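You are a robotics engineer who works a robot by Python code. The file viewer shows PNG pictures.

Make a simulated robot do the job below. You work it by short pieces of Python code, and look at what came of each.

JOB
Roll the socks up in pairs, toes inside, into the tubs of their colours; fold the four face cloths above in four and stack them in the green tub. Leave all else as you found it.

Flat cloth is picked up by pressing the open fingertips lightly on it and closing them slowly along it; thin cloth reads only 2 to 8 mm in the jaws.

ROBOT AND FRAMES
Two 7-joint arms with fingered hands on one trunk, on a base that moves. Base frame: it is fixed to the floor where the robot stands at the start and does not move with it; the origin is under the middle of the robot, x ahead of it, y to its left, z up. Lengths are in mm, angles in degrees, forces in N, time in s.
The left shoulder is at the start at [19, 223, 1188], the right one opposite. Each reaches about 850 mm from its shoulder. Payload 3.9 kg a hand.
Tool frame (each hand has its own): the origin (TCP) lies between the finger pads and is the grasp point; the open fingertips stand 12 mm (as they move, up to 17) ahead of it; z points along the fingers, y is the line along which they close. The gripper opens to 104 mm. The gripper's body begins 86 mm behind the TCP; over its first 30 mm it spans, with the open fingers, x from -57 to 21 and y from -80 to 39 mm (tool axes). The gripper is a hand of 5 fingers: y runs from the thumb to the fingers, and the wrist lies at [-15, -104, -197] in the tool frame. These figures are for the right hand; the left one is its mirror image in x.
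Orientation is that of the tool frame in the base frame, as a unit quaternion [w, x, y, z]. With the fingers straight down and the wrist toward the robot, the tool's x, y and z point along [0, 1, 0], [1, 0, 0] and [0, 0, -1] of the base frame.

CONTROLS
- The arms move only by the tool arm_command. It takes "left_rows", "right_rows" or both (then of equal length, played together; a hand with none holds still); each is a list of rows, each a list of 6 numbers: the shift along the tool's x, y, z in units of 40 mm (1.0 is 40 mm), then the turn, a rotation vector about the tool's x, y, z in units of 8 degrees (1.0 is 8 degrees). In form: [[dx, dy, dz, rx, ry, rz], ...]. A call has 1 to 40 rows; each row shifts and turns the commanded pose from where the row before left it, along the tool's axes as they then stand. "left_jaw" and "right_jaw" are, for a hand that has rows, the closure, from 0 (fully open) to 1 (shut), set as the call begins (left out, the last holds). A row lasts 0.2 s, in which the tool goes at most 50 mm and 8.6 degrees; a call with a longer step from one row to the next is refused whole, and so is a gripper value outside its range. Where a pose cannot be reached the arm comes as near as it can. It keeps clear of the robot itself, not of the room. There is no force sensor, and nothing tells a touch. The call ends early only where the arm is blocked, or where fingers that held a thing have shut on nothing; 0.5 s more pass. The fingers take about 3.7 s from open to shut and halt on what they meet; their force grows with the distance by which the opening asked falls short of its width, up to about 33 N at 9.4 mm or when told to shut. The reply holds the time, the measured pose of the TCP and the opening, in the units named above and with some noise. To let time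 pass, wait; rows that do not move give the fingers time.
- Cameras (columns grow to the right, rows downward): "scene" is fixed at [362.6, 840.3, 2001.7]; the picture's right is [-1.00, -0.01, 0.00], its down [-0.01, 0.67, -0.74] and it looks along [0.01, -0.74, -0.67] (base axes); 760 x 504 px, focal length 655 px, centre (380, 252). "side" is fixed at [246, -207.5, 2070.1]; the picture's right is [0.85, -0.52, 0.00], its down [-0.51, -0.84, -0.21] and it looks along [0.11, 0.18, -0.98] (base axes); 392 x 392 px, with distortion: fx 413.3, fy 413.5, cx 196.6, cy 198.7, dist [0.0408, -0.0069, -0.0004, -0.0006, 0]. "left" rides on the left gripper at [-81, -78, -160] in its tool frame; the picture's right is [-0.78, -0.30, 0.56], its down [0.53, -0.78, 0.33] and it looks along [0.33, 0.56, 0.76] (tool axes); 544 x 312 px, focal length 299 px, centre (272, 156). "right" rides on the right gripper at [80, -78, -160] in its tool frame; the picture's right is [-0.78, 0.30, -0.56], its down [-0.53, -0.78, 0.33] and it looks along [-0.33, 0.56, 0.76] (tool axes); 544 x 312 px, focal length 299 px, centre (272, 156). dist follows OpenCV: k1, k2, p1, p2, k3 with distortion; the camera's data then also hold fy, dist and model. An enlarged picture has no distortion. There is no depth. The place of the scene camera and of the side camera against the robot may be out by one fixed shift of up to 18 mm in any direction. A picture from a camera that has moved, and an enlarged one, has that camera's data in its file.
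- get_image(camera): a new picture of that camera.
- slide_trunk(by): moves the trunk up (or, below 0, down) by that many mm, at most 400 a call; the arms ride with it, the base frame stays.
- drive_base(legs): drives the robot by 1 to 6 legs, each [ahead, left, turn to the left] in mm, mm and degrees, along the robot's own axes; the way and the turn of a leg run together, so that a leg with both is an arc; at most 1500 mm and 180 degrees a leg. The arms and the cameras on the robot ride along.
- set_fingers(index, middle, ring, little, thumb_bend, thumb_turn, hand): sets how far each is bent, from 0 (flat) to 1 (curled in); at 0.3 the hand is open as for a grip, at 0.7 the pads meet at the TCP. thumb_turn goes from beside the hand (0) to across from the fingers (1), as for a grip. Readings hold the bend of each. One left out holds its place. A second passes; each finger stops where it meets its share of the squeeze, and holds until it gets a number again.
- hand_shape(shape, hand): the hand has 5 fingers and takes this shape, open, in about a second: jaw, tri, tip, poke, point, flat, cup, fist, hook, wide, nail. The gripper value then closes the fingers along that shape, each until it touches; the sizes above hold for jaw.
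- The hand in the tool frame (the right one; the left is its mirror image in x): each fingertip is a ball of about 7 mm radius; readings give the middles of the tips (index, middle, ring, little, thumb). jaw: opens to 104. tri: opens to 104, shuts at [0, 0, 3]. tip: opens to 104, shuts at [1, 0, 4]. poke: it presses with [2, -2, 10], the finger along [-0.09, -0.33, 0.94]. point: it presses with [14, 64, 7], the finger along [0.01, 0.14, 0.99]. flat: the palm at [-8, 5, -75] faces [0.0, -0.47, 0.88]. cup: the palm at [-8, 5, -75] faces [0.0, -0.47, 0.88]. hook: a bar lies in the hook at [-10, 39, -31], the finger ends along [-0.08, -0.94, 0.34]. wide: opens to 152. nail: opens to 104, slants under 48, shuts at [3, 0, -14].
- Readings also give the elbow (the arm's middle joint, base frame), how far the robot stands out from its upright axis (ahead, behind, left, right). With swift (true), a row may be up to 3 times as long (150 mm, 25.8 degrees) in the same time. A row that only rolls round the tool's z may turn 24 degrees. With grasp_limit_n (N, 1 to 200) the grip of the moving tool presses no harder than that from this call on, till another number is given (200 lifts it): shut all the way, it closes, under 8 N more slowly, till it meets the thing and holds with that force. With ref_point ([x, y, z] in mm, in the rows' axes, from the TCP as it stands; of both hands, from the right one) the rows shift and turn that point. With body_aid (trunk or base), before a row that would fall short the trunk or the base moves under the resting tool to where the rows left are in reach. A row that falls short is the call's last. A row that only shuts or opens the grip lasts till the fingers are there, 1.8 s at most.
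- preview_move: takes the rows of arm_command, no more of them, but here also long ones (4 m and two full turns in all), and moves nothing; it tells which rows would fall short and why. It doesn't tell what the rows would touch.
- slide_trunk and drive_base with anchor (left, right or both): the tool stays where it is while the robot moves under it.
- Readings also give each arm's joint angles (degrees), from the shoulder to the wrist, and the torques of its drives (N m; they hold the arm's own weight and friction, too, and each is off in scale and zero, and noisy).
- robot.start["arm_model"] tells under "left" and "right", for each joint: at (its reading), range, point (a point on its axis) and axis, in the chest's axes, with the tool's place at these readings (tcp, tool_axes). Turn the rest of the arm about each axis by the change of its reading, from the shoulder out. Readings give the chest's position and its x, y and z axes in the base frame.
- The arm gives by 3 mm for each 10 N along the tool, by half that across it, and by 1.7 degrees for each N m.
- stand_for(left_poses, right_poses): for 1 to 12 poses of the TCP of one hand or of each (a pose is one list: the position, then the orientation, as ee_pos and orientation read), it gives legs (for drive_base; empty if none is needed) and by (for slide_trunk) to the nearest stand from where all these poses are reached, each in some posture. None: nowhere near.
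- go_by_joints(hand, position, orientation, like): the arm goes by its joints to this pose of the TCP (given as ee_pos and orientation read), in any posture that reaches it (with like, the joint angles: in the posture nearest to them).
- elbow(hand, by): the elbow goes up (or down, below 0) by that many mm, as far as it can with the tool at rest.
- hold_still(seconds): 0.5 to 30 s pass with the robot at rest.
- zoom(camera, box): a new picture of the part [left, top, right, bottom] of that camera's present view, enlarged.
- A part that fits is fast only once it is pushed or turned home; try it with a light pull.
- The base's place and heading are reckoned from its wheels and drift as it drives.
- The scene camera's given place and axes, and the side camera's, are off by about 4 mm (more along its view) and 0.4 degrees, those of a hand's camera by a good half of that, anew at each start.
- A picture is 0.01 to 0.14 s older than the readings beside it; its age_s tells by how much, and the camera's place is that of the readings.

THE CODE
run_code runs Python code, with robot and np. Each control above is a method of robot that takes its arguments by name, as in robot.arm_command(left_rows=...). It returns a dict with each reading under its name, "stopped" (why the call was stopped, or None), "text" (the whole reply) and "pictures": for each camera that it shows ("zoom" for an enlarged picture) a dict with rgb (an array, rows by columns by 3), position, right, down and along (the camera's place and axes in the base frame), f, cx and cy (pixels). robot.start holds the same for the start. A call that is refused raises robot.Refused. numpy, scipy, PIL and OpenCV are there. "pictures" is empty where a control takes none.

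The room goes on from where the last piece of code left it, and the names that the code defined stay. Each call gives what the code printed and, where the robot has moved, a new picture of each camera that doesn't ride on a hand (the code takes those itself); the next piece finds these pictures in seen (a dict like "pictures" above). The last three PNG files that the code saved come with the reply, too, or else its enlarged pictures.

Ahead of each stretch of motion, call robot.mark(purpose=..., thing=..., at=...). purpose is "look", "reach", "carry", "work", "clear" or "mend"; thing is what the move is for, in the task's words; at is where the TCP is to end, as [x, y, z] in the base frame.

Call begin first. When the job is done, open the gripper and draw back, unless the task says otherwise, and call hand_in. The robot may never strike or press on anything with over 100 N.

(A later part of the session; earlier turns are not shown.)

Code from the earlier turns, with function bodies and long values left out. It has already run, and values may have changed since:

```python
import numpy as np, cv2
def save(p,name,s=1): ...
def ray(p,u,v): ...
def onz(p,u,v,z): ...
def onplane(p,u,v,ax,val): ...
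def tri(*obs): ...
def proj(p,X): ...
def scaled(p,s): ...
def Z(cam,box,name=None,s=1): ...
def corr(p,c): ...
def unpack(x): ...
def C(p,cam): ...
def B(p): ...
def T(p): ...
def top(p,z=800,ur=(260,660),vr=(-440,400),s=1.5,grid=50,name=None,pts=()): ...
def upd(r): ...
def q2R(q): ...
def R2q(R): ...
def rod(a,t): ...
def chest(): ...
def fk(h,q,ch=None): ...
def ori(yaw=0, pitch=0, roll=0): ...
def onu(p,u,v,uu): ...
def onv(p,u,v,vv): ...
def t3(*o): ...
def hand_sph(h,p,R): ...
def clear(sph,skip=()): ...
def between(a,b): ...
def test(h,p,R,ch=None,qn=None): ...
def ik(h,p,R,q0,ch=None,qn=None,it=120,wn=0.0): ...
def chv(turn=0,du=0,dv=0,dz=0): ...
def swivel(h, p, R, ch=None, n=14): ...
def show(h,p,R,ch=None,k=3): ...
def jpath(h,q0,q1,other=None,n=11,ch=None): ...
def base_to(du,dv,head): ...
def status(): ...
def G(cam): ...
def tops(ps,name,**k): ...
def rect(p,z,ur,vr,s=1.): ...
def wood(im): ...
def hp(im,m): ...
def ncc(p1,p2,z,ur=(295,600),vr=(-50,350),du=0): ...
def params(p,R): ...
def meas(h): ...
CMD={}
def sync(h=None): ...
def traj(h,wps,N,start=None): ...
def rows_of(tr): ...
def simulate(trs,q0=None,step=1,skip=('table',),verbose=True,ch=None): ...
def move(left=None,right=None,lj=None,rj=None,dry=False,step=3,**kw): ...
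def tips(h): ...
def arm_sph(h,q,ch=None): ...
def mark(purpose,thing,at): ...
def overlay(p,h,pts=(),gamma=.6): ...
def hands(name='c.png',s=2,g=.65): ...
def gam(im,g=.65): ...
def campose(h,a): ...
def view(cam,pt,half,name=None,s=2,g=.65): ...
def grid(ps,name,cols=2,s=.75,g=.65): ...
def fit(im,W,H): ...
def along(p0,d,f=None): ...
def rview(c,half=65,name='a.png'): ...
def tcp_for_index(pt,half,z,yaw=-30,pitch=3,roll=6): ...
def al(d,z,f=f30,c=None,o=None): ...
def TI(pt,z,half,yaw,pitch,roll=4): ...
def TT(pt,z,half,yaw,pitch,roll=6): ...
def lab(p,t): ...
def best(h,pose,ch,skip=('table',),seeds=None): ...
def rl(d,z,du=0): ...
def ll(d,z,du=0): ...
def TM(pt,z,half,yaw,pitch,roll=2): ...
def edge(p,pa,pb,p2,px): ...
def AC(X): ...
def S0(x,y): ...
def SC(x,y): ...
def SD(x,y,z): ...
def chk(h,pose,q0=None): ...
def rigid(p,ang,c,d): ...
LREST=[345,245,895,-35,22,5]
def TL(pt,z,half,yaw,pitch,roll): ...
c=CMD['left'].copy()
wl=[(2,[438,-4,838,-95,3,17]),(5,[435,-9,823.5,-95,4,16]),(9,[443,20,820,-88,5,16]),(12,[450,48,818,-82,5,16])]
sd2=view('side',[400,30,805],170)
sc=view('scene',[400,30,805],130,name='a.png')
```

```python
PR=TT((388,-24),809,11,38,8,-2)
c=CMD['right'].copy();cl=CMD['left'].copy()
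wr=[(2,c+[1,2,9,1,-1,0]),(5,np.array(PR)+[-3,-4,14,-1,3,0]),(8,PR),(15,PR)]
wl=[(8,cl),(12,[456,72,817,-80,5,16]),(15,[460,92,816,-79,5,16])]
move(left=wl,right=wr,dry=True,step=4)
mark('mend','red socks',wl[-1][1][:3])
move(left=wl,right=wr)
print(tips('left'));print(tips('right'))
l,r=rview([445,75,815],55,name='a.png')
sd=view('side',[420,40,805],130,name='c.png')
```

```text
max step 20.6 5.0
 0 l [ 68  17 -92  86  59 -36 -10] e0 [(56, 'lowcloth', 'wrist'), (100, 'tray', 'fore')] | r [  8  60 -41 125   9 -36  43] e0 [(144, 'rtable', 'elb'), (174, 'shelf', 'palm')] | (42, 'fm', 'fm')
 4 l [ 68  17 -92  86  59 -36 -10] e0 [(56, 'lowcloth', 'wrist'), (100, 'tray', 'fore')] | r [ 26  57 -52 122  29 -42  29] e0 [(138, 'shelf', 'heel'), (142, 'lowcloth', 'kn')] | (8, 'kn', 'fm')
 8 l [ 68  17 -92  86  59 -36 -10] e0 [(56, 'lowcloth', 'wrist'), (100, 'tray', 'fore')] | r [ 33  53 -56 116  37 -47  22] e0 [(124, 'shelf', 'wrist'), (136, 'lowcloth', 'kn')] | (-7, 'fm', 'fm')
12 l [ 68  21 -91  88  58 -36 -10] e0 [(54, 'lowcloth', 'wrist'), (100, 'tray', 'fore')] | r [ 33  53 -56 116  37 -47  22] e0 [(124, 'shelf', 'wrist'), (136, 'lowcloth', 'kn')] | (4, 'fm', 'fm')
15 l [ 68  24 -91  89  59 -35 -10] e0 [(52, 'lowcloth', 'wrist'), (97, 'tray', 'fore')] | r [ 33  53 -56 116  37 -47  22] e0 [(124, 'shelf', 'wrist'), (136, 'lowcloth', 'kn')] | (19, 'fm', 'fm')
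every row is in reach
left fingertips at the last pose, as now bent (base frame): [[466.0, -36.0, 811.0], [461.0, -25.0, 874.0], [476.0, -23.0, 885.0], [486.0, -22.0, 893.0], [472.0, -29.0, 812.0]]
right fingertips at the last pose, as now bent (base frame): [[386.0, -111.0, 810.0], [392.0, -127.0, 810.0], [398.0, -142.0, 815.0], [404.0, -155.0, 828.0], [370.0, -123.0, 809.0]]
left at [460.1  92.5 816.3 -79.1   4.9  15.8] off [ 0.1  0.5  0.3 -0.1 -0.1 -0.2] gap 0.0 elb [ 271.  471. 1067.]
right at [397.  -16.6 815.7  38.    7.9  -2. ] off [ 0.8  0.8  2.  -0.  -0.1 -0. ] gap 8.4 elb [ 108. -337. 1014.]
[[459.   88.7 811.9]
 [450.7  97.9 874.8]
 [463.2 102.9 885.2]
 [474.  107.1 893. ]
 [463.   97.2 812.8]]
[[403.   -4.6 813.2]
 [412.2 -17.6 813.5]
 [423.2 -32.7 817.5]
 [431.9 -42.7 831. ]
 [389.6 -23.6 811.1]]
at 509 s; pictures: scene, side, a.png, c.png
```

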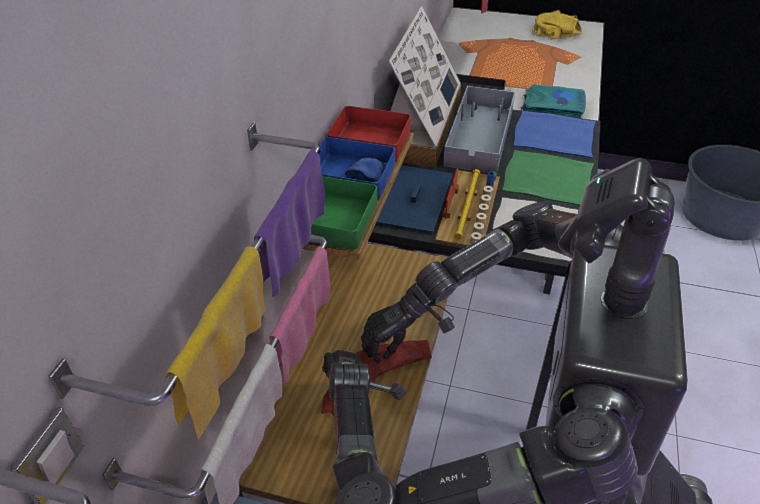

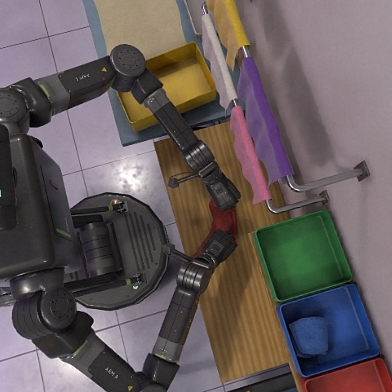

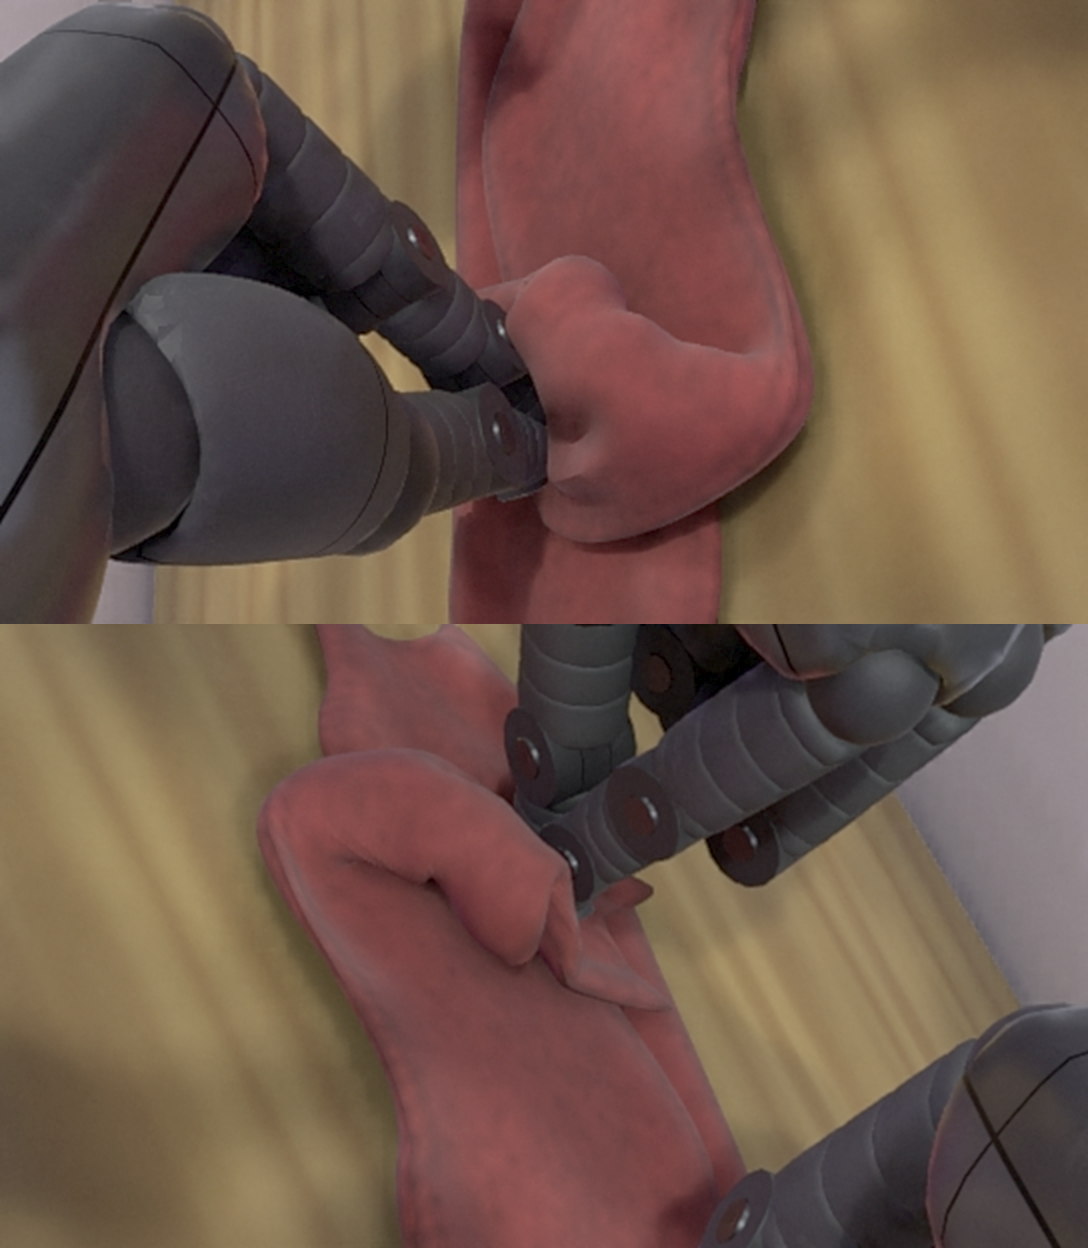

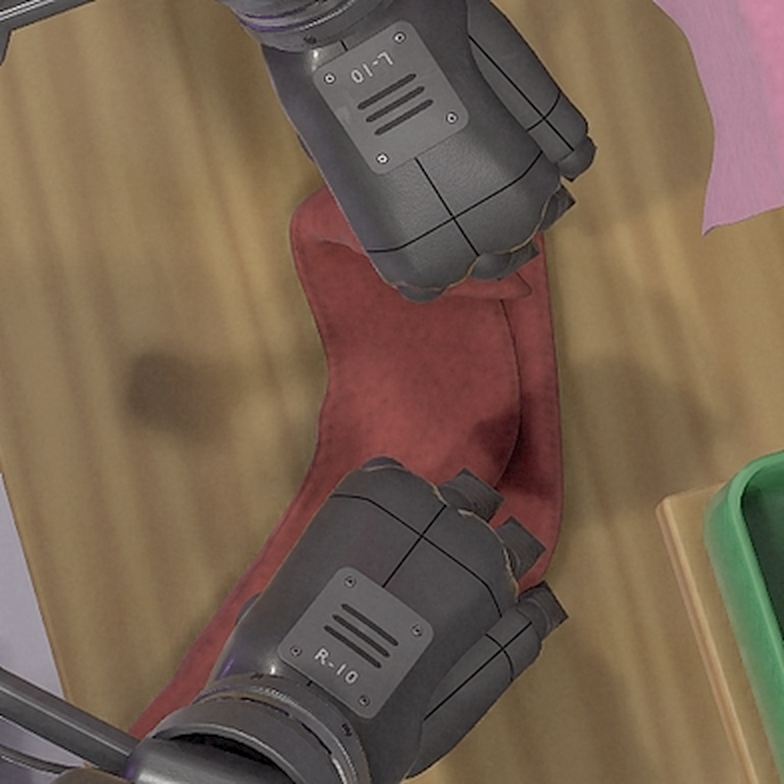

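```python
wl=[(4,[463,115,815.3,-72,5,16]),(8,[465,136,814.8,-66,5,16])]
move(left=wl,dry=True,step=4)
mark('mend','red socks',wl[-1][1][:3])
move(left=wl)
print(tips('left'))
l,r=rview([452,115,812],50,name='a.png')
sd=view('side',[420,60,805],130,name='c.png')
```

```text
max step 7.6 2.3
 0 l [ 69  24 -92  89  59 -35 -10] e0 [(52, 'lowcloth', 'wrist'), (98, 'tray', 'fore')] | (18, 'fm', 'fm')
 4 l [ 66  27 -90  93  50 -38   1] e0 [(61, 'lowcloth', 'flange'), (90, 'tray', 'fore')] | (41, 'fm', 'fm')
 8 l [ 64  29 -87  96  43 -41   8] e0 [(66, 'lowcloth', 'flange'), (85, 'tray', 'fore')] | (63, 'fm', 'fm')
every row is in reach
left fingertips at the last pose, as now bent (base frame): [[483.0, 5.0, 810.0], [476.0, 14.0, 873.0], [490.0, 19.0, 883.0], [500.0, 23.0, 891.0], [489.0, 13.0, 811.0]]
left at [465.4 136.1 814.9 -66.1   4.9  15.9] off [ 0.4  0.1  0.1 -0.1 -0.1 -0.1] gap 0.0 elb [ 250.  501. 1050.]
[[465.2 132.2 810.5]
 [455.  139.2 873.4]
 [466.  146.9 883.8]
 [475.5 153.4 891.6]
 [467.2 141.4 811.5]]
at 511 s; pictures: scene, side, a.png, c.png
```

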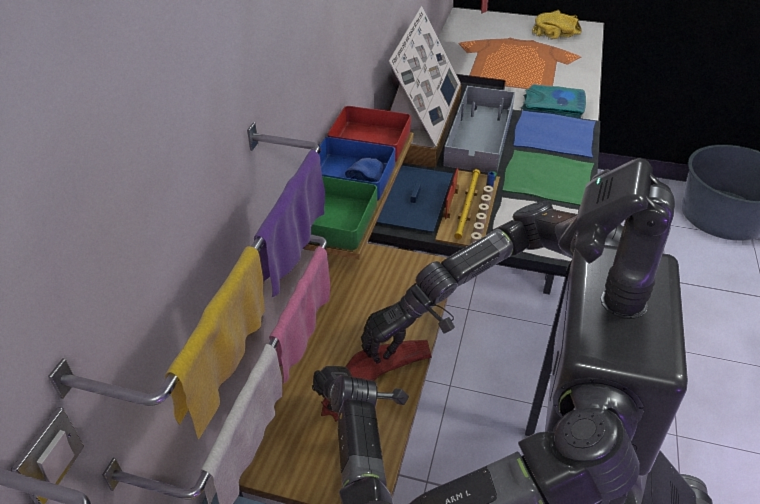

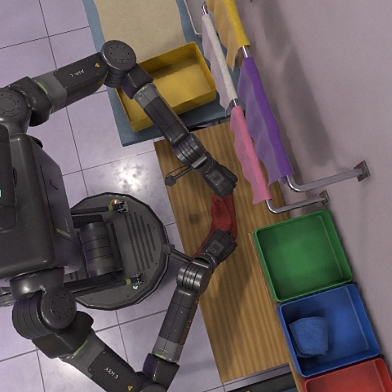

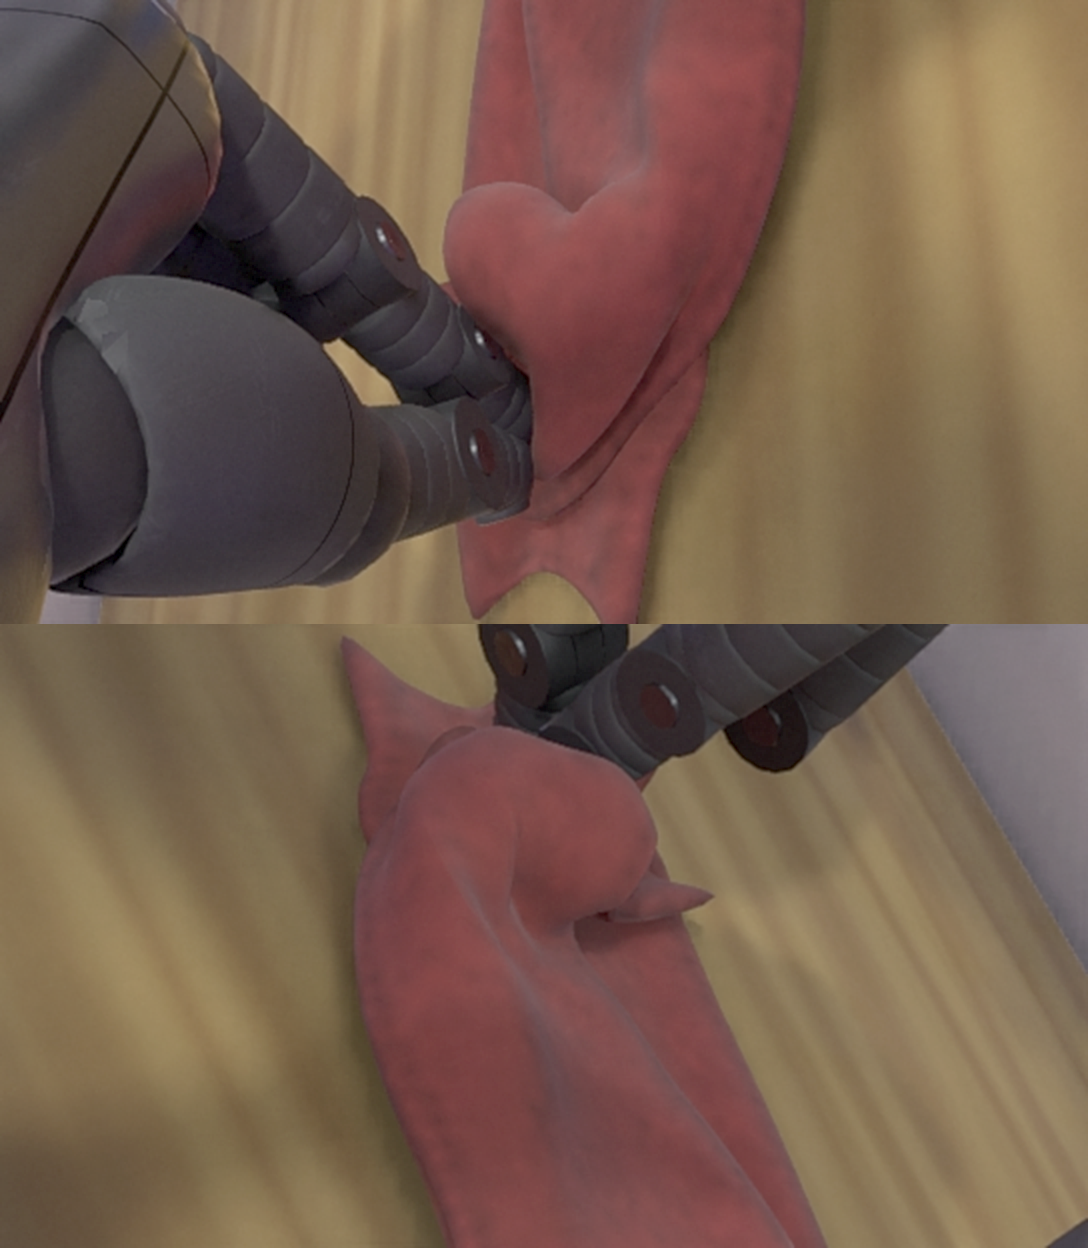

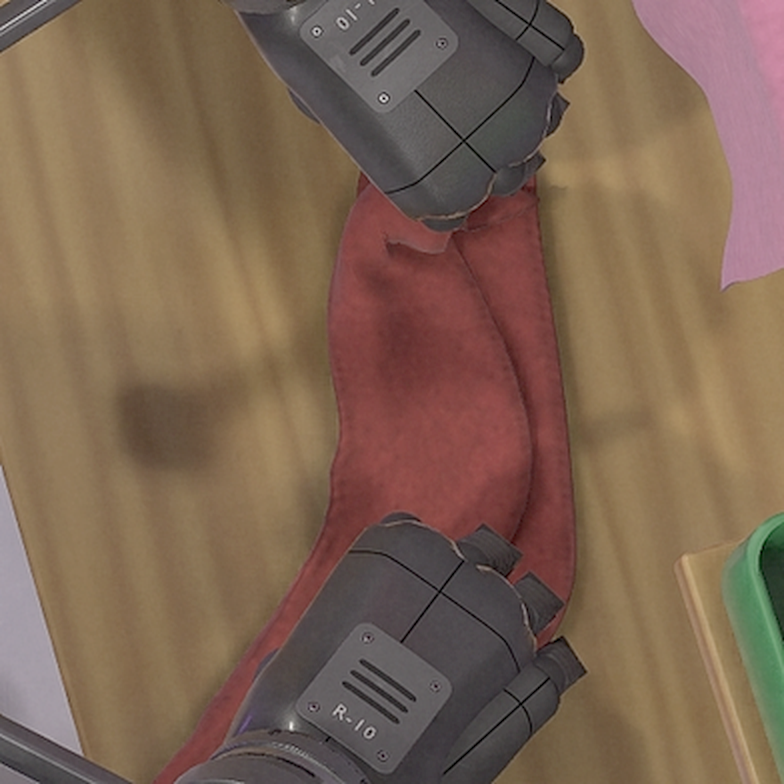

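```python
wl=[(2,[467,141,826,-68,6,16]),(5,[474,145,850,-76,10,17])]
move(left=wl,dry=True,step=4)
mark('clear','red socks',wl[-1][1][:3])
move(left=wl)
print(tips('left'))
l,r=rview([462,125,812],48,name='a.png')
sc=view('scene',[455,110,805],80,name='b.png')
```

```text
max step 10.7 3.9
 0 l [ 64  29 -87  96  43 -41   8] e0 [(66, 'lowcloth', 'flange'), (84, 'tray', 'fore')] | (62, 'fm', 'fm')
 4 l [ 69  33 -90  96  58 -32  -7] e0 [(43, 'lowcloth', 'flange'), (102, 'tray', 'fore')] | (75, 'fm', 'fm')
 5 l [ 70  34 -90  96  62 -30 -11] e0 [(39, 'lowcloth', 'flange'), (105, 'tray', 'fore')] | (77, 'fm', 'fm')
every row is in reach
left fingertips at the last pose, as now bent (base frame): [[493.0, 11.0, 845.0], [487.0, 27.0, 907.0], [502.0, 31.0, 918.0], [512.0, 33.0, 925.0], [500.0, 18.0, 846.0]]
left at [474.5 145.9 850.2 -75.9  10.   17.1] off [0.5 0.9 0.2 0.1 0.  0.1] gap 0.0 elb [ 250.  526. 1082.]
[[474.6 140.1 846.5]
 [464.9 156.  899.4]
 [477.  164.1 911.1]
 [485.6 169.7 919.9]
 [475.2 152.3 847.6]]
at 513 s; pictures: scene, side, a.png, b.png
```

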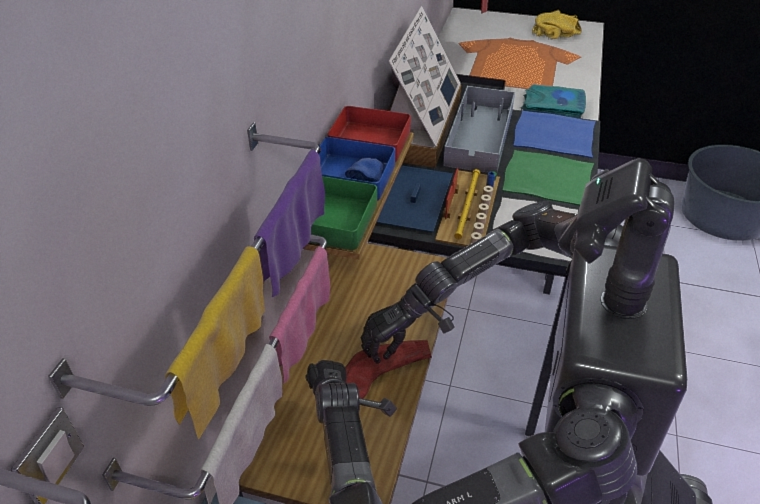

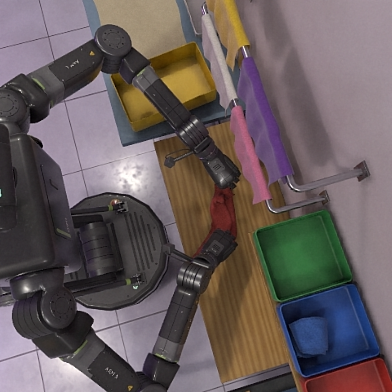

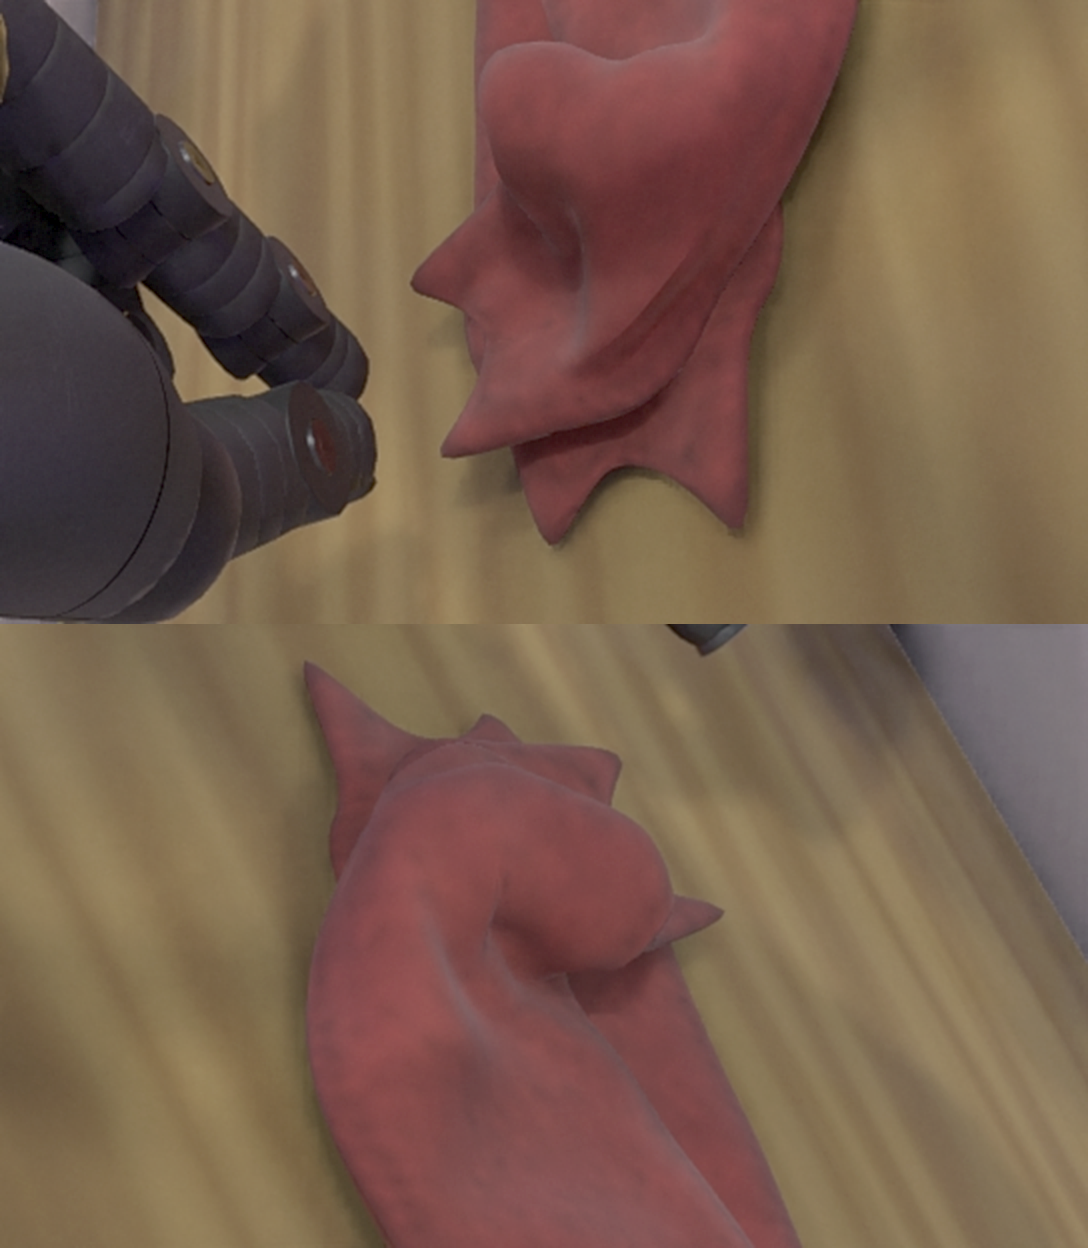

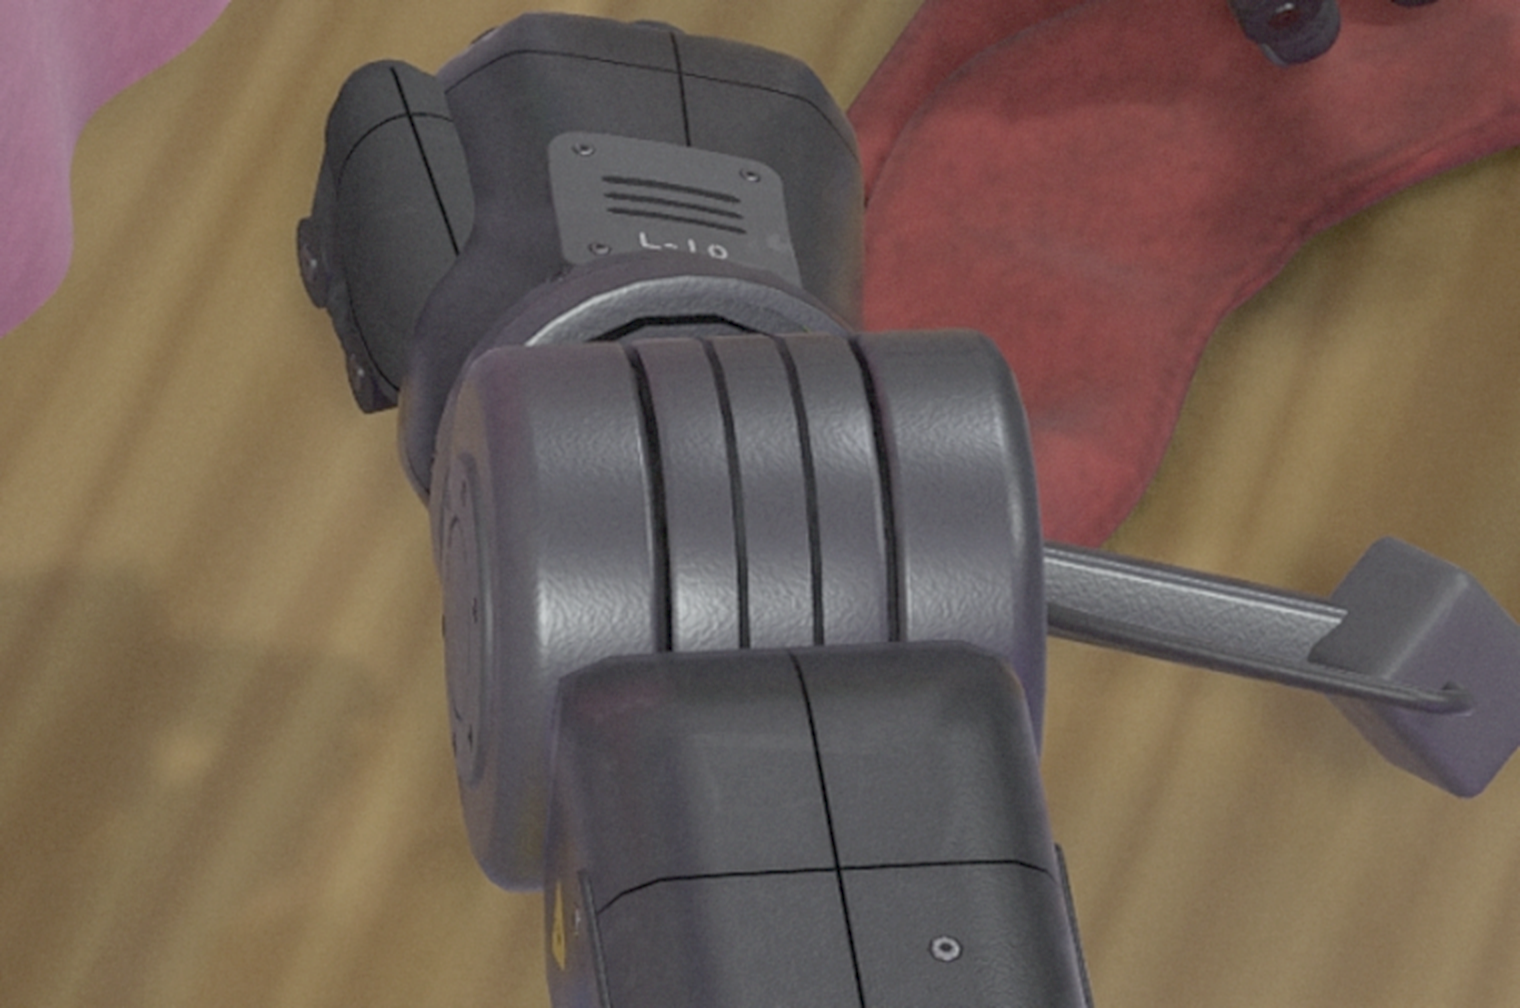

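```python
print('B outer tip',t3((l,411,284),(r,724,911-624)))
print('B inner tip',t3((l,442,456),(r,621,763-624)))
print('A inner tip',t3((l,740,530),(r,305,661-624)))
print('A outer tip',t3((l,553,545),(r,485,714-624)))
print('A notch',T(onz(l,630,466,803)))
print('B notch',T(onz(l,483,345,808)),'B lobe root',T(onz(l,495,270,808)),'B corner',T(onz(l,640,405,808)))
print('dome',t3((l,520,90),(r,620,880-624)))
```

```text
B outer tip (array([490., 110., 815.]), [0.7, 0.7])
B inner tip (array([487., 141., 813.]), [0.7, 0.7])
A inner tip (array([440., 162., 804.]), [0.2, 0.2])
A outer tip (array([473., 157., 804.]), [0.3, 0.3])
A notch [457.42671613 148.28862562 803.        ]
B notch [479.90824377 122.85878987 808.        ] B lobe root [475.56916067 110.8912677  808.        ] B corner [450.14091504 142.1513991  808.        ]
dome (array([445., 100., 832.]), [0.3, 0.3])
at 513 s; pictures: none, as the robot has not moved
```

```python
wl=[(3,[477,120,832,-78,7,18]),(6,[477,117,814.8,-78,5,18]),(11,[473,147,814.3,-66,5,18]),(13,[473,150,826,-66,7,18]),(16,[462,165,850,-66,12,16])]
move(left=wl,dry=True,step=4)
mark('mend','red socks',wl[2][1][:3])
move(left=wl)
print(tips('left'))
l,r=rview([458,135,812],48,name='a.png')
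```

```text
max step 13.8 3.6
 0 l [ 70  34 -90  96  62 -31 -11] e0 [(39, 'lowcloth', 'flange'), (104, 'tray', 'fore')] | (77, 'fm', 'fm')
 4 l [ 69  27 -92  90  60 -33 -12] e0 [(43, 'lowcloth', 'wrist'), (99, 'tray', 'fore')] | (48, 'fm', 'fm')
 8 l [ 67  28 -90  91  52 -36  -4] e0 [(53, 'lowcloth', 'wrist'), (90, 'tray', 'fore')] | (55, 'fm', 'fm')
12 l [ 64  31 -87  96  41 -40   8] e0 [(63, 'lowcloth', 'flange'), (83, 'tray', 'fore')] | (76, 'fm', 'fm')
16 l [ 63  38 -84 103  44 -35   8] e0 [(52, 'lowcloth', 'palm'), (91, 'tray', 'fore')] | (95, 'fm', 'fm')
every row is in reach
left fingertips at the last pose, as now bent (base frame): [[490.0, 32.0, 846.0], [481.0, 51.0, 899.0], [495.0, 57.0, 911.0], [504.0, 63.0, 919.0], [492.0, 43.0, 846.0]]
left at [462.3 164.9 849.9 -65.8  11.8  16. ] off [ 0.3 -0.1 -0.1  0.2 -0.2  0. ] gap 0.0 elb [ 226.  544. 1060.]
[[463.3 159.1 846.4]
 [450.2 174.7 901.5]
 [460.8 187.1 912.2]
 [468.4 192.6 921.2]
 [461.8 171.3 847.1]]
at 518 s; pictures: scene, side, a.png
```

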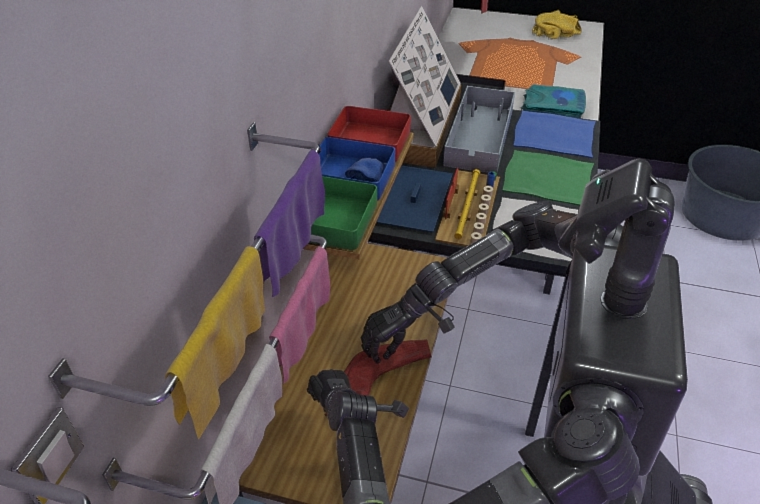

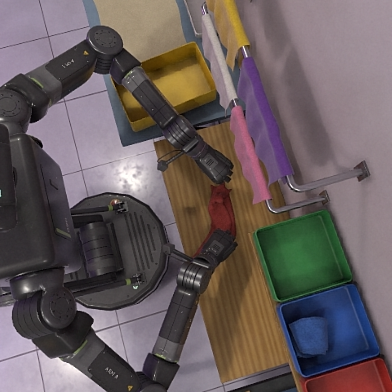

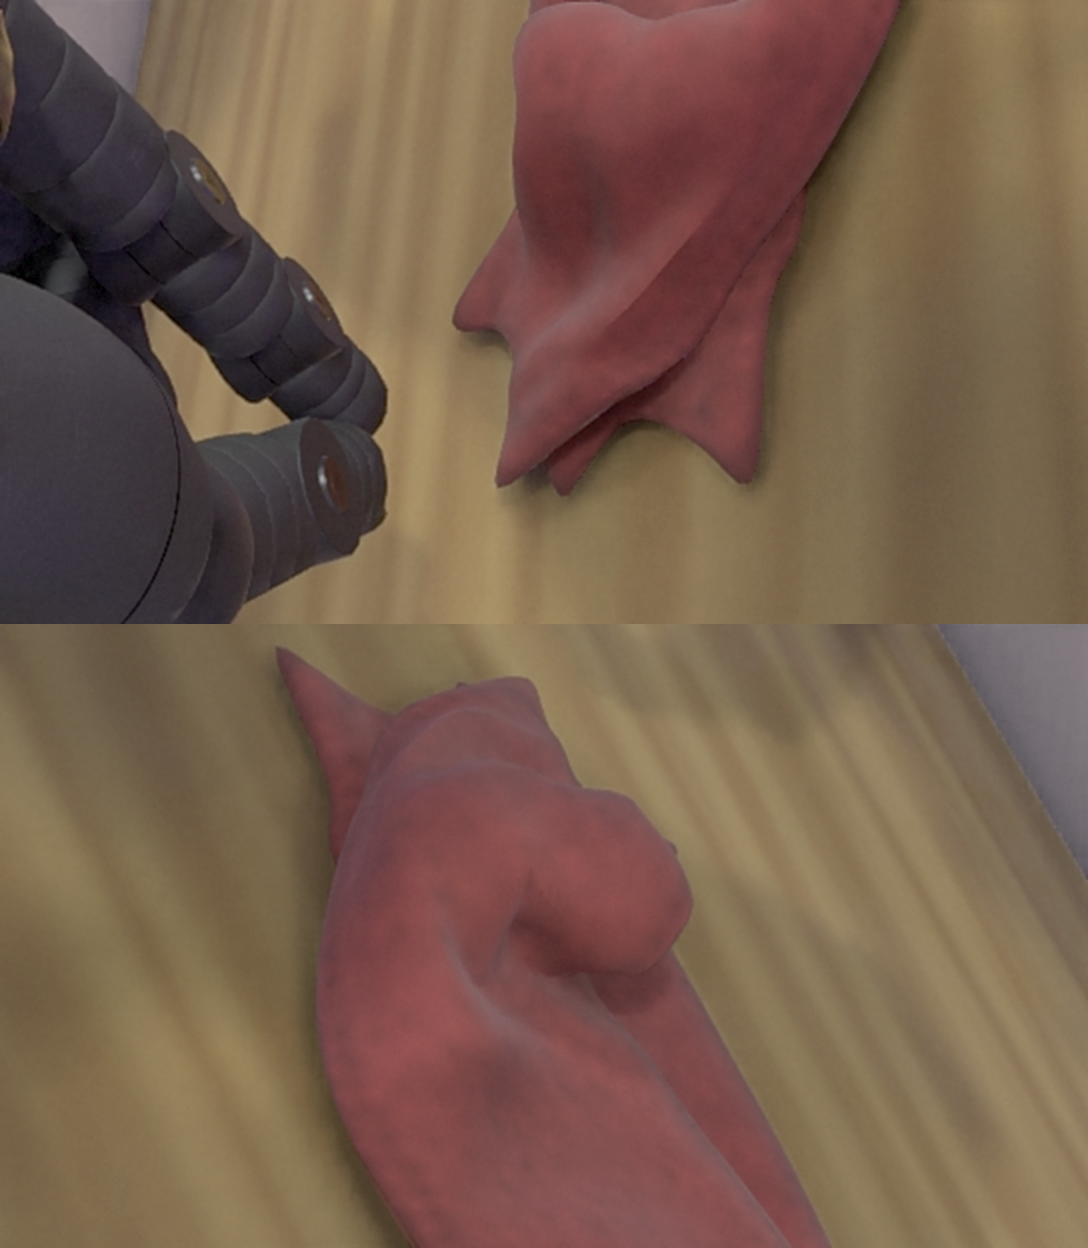

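```python
print('B outer tip',T(onz(l,453,322,806)),'B inner tip',t3((l,499,486),(r,528,678-624)),'A inner tip',t3((l,748,483),(r,277,648-624)),'A outer',T(onz(l,565,494,802.5)),'A notch',T(onz(l,640,420,803)))
print('B corner',T(onz(l,680,365,807)),'B notch',T(onz(l,512,350,806)),'dome',t3((l,550,50),(r,650,880-624)))
th=(458,104)
PA=TT(th,824,21.5,76,0,-6);print(np.round(PA,1))
wr=[(3,[399,-10,842,42,12,-3]),(9,[445,85,858,67,17,-7]),(12,[PA[0]-1,PA[1]-2,842,75,8,-7]),(14,PA)]
wl=[(5,[420,205,878,-54,17,11]),(11,LREST)]
move(left=wl,right=wr,dry=True,step=2)
```

```text
B outer tip [486.065275  129.1936596 806.       ] B inner tip (array([470., 160., 809.]), [0.7, 0.7]) A inner tip (array([427., 162., 804.]), [0.2, 0.2]) A outer [461.33220873 160.55374991 802.5       ] A notch [446.48076546 151.02635396 803.        ]
B corner [435.94116282 145.3875743  807.        ] B notch [471.08491542 136.8460163  806.        ] dome (array([442., 102., 831.]), [0.9, 0.9])
[462.9 124.9 827.2  76.    0.   -6. ]
max step 22.1 4.9
 0 l [ 63  38 -84 103  44 -35   8] e0 [(52, 'lowcloth', 'palm'), (91, 'tray', 'fore')] | r [ 34  53 -57 116  37 -46  22] e0 [(124, 'shelf', 'wrist'), (136, 'lowcloth', 'kn')] | (98, 'fm', 'fm')
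 2 l [ 61  41 -82 107  41 -37  12] e0 [(54, 'lowcloth', 'palm'), (91, 'tray', 'fore')] | r [ 34  54 -57 118  38 -45  21] e0 [(118, 'shelf', 'heel'), (120, 'lowcloth', 'kn')] | (101, 'fm', 'fm')
 4 l [ 57  46 -77 115  35 -39  21] e0 [(59, 'lowcloth', 'kn'), (94, 'tray', 'fore')] | r [ 37  54 -58 118  41 -42  16] e0 [(102, 'lowcloth', 'kn'), (108, 'shelf', 'heel')] | (108, 'fm', 'fm')
 6 l [ 51  50 -73 122  27 -43  31] e0 [(69, 'lowcloth', 'kn'), (96, 'tray', 'fore')] | r [ 42  51 -62 114  50 -38   5] e0 [(81, 'lowcloth', 'kn'), (91, 'shelf', 'wrist')] | (95, 'fm', 'fm')
 8 l [ 43  55 -68 131  16 -48  42] e0 [(87, 'lowcloth', 'lit'), (95, 'tray', 'fore')] | r [ 49  45 -67 106  62 -35 -10] e0 [(60, 'lowcloth', 'palm'), (61, 'shelf', 'wrist')] | (91, 'fm', 'fm')
10 l [ 36  57 -65 137   8 -53  51] e0 [(95, 'tray', 'flange'), (106, 'lowcloth', 'lit')] | r [ 55  39 -70  99  73 -37 -23] e0 [(35, 'shelf', 'wrist'), (47, 'lowcloth', 'heel')] | (99, 'fm', 'kn')
12 l [ 35  58 -65 138   6 -53  52] e0 [(95, 'tray', 'flange'), (109, 'lowcloth', 'lit')] | r [ 59  31 -73  91  74 -45 -26] e0 [(28, 'lowcloth', 'flange'), (28, 'shelf', 'wrist')] | (91, 'fm', 'kn')
14 l [ 35  58 -65 138   6 -53  52] e0 [(95, 'tray', 'flange'), (109, 'lowcloth', 'lit')] | r [ 63  27 -76  86  73 -51 -25] e0 [(16, 'lowcloth', 'wrist'), (29, 'shelf', 'fore')] | (92, 'fm', 'kn')
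every row is in reach
left fingertips at the last pose, as now bent (base frame): [[401.0, 140.0, 893.0], [386.0, 165.0, 943.0], [394.0, 181.0, 950.0], [401.0, 190.0, 956.0], [397.0, 150.0, 890.0]]
right fingertips at the last pose, as now bent (base frame): [[481.0, 12.0, 822.0], [496.0, 3.0, 824.0], [510.0, -5.0, 829.0], [522.0, -9.0, 843.0], [475.0, -11.0, 823.0]]
at 518 s; pictures: scene, side
```

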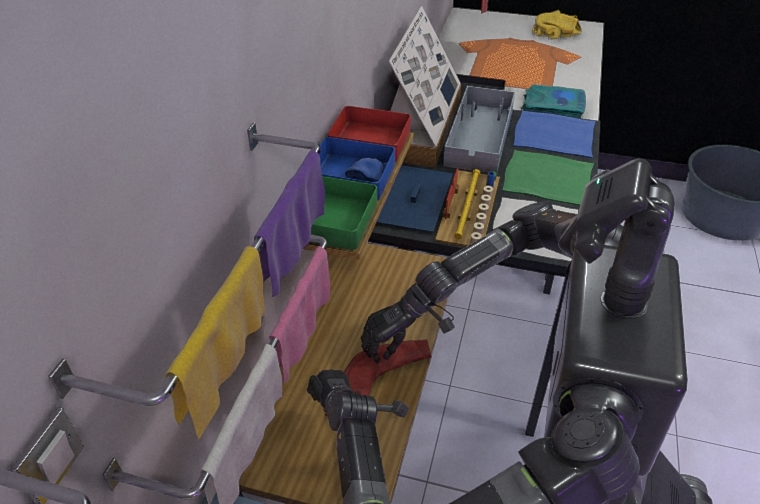

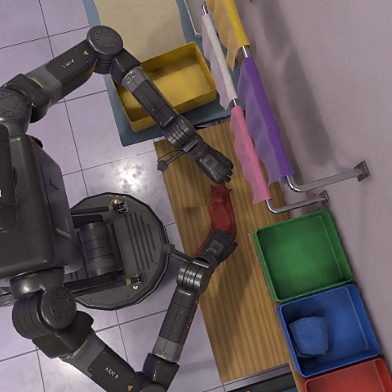

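```python
th=(444,108)
PA=TT(th,821,20,80,2,-7);print(np.round(PA,1))
wr=[(3,[398,-10,842,43,13,-3]),(9,[435,95,860,70,18,-7]),(12,[PA[0]-1,PA[1]+3,842,79,9,-7]),(15,PA)]
wl=[(5,[420,205,878,-54,17,11]),(11,LREST)]
simulate({'right':traj('right',wr,15)},step=3)
mark('reach','red socks',PA[:3])
move(left=wl,right=wr,rj=0.75,lj=0.9)
print(tips('right'))
l,r=rview([448,128,812],45,name='a.png')
sc=view('scene',[448,115,810],65,name='b.png')
```

```text
[447.1 127.6 824.9  80.    2.   -7. ]
 0 r [ 34  53 -57 116  37 -46  22] e0 [(124, 'shelf', 'wrist'), (136, 'lowcloth', 'kn')] | (99, 'fm', 'fm')
 3 r [ 35  56 -57 119  40 -41  18] e0 [(111, 'lowcloth', 'kn'), (114, 'shelf', 'heel')] | (88, 'fm', 'fm')
 6 r [ 43  51 -63 114  52 -36   2] e0 [(82, 'lowcloth', 'kn'), (93, 'shelf', 'wrist')] | (44, 'fm', 'fm')
 9 r [ 53  42 -70 103  72 -34 -21] e0 [(51, 'shelf', 'wrist'), (57, 'lowcloth', 'palm')] | (-9, 'kn', 'fm')
12 r [ 60  32 -75  93  78 -44 -30] e0 [(34, 'shelf', 'wrist'), (37, 'lowcloth', 'wrist')] | (-25, 'kn', 'kn')
15 r [ 62  29 -78  89  75 -49 -28] e0 [(29, 'lowcloth', 'wrist'), (38, 'shelf', 'fore')] | (-18, 'fm', 'kn')
left at [346.  245.6 894.5 -35.1  21.9   4.9] off [ 1.   0.6 -0.5 -0.1 -0.1 -0.1] gap 11.8 elb [ 100.  626. 1035.]
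right at [447.4 128.6 824.   79.9   2.1  -6.8] off [ 0.4  1.  -0.9 -0.1  0.1  0.2] gap 24.7 elb [ 245. -227. 1042.]
[[446.1 150.2 820.1]
 [462.2 146.4 821.8]
 [478.7 143.9 827.7]
 [491.4 142.7 842.3]
 [444.5 108.  818.6]]
at 522 s; pictures: scene, side, a.png, b.png
```

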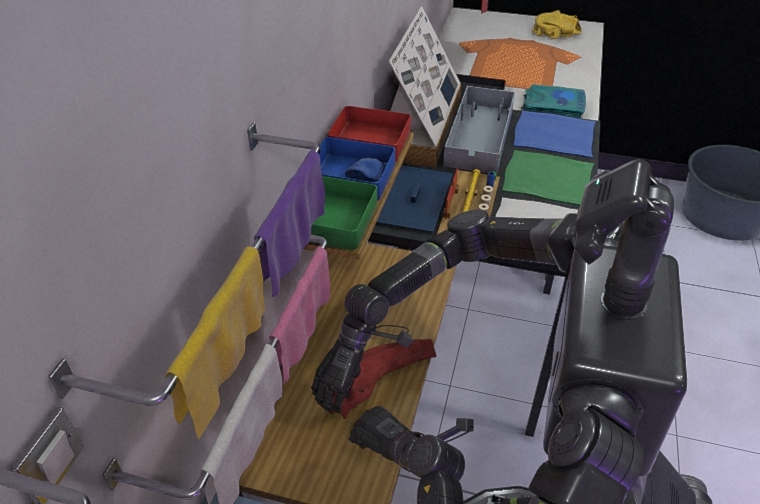

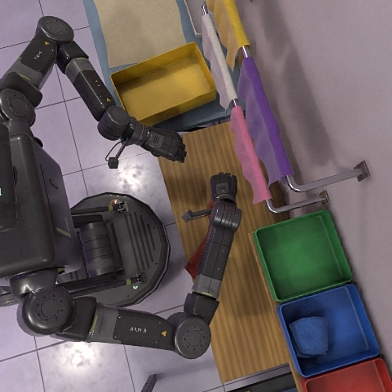

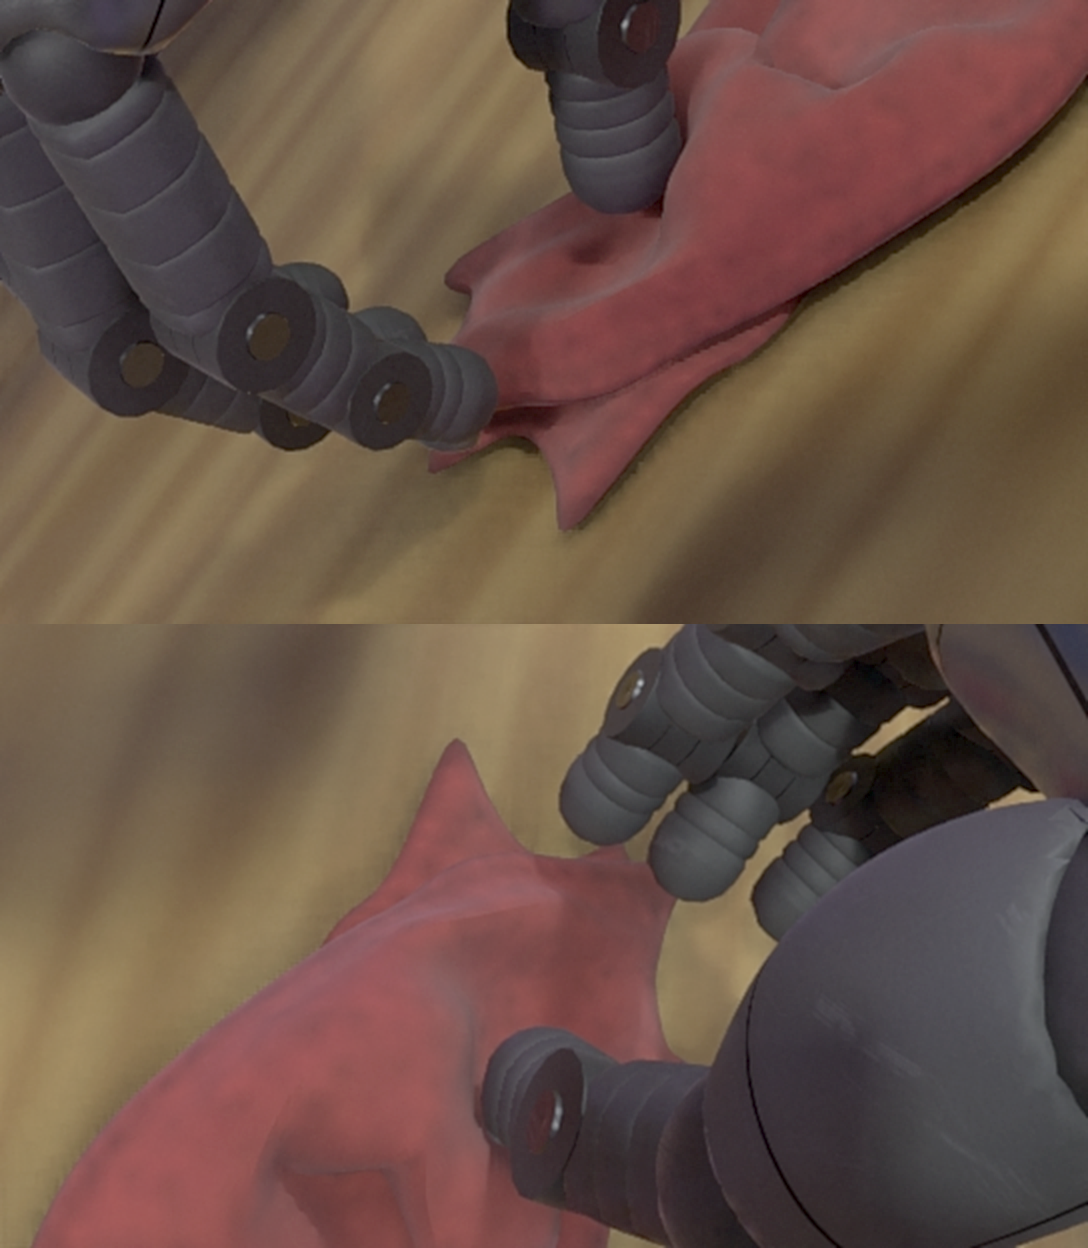

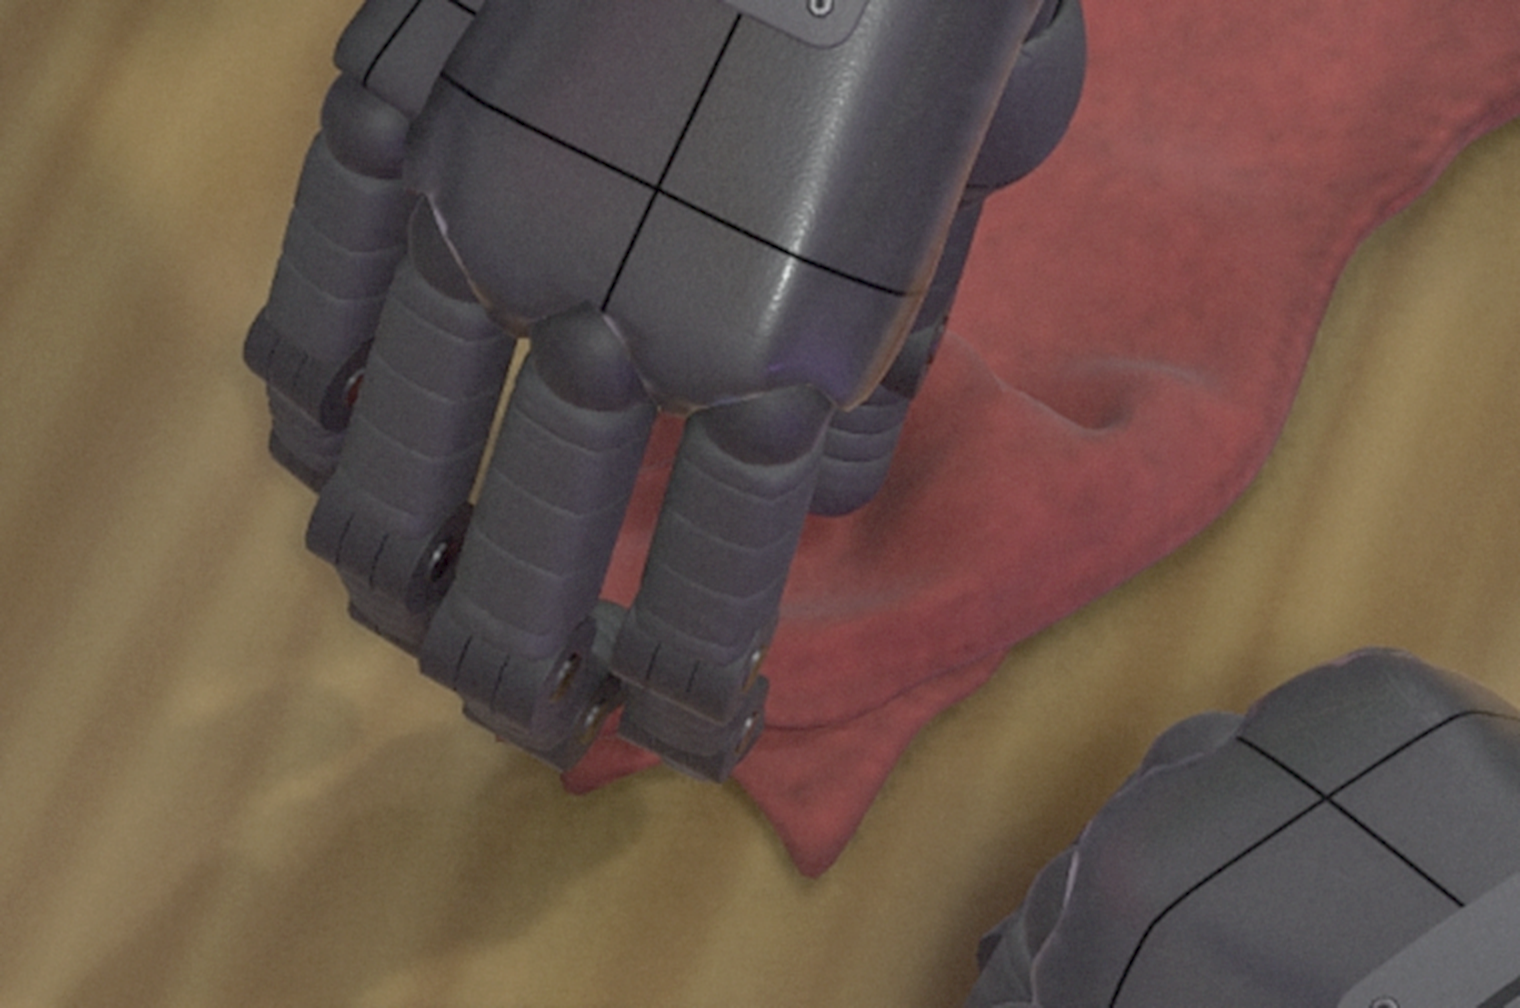

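```python
th=(443.5,100.5)
wp=[(2,TT(th,817,22,80,0,-6)),(4,TT(th,811.8,22,80,-2,-5))]
mark('work','red socks',wp[-1][1][:3])
move(right=wp,rj=0.71)
print(tips('right'))
wp=[(1,TT(th,811.5,21.5,80,-2,-5)),(9,TT(th,811,9.5,80,-2.5,-5)),(11,TT(th,811.5,9,80,-1,-5))]
move(right=wp,rj=1.0,grasp_limit_n=7)
print(tips('right'))
l,r=rview([446,112,812],45,name='a.png')
sc=view('scene',[448,105,810],65,name='b.png')
```

```text
right at [447.3 123.5 814.4  79.9  -2.1  -5.1] off [ 0.2  1.2  0.2 -0.1 -0.1 -0.1] gap 31.0 elb [ 251. -217. 1045.]
[[446.  146.1 808.9]
 [462.5 142.8 810.6]
 [479.2 141.6 816.2]
 [491.4 141.1 828.7]
 [444.2 100.6 812.9]]
right at [445.3 111.3 815.2  79.9  -1.1  -5.2] off [ 0.5  1.8  0.7 -0.1 -0.1 -0.2] gap 0.0 elb [ 245. -231. 1044.]
[[440.9 117.6 809.4]
 [457.6 113.4 810.8]
 [472.  106.8 816. ]
 [485.5 105.7 831.2]
 [443.2 101.  811.7]]
at 527 s; pictures: scene, side, a.png, b.png
```

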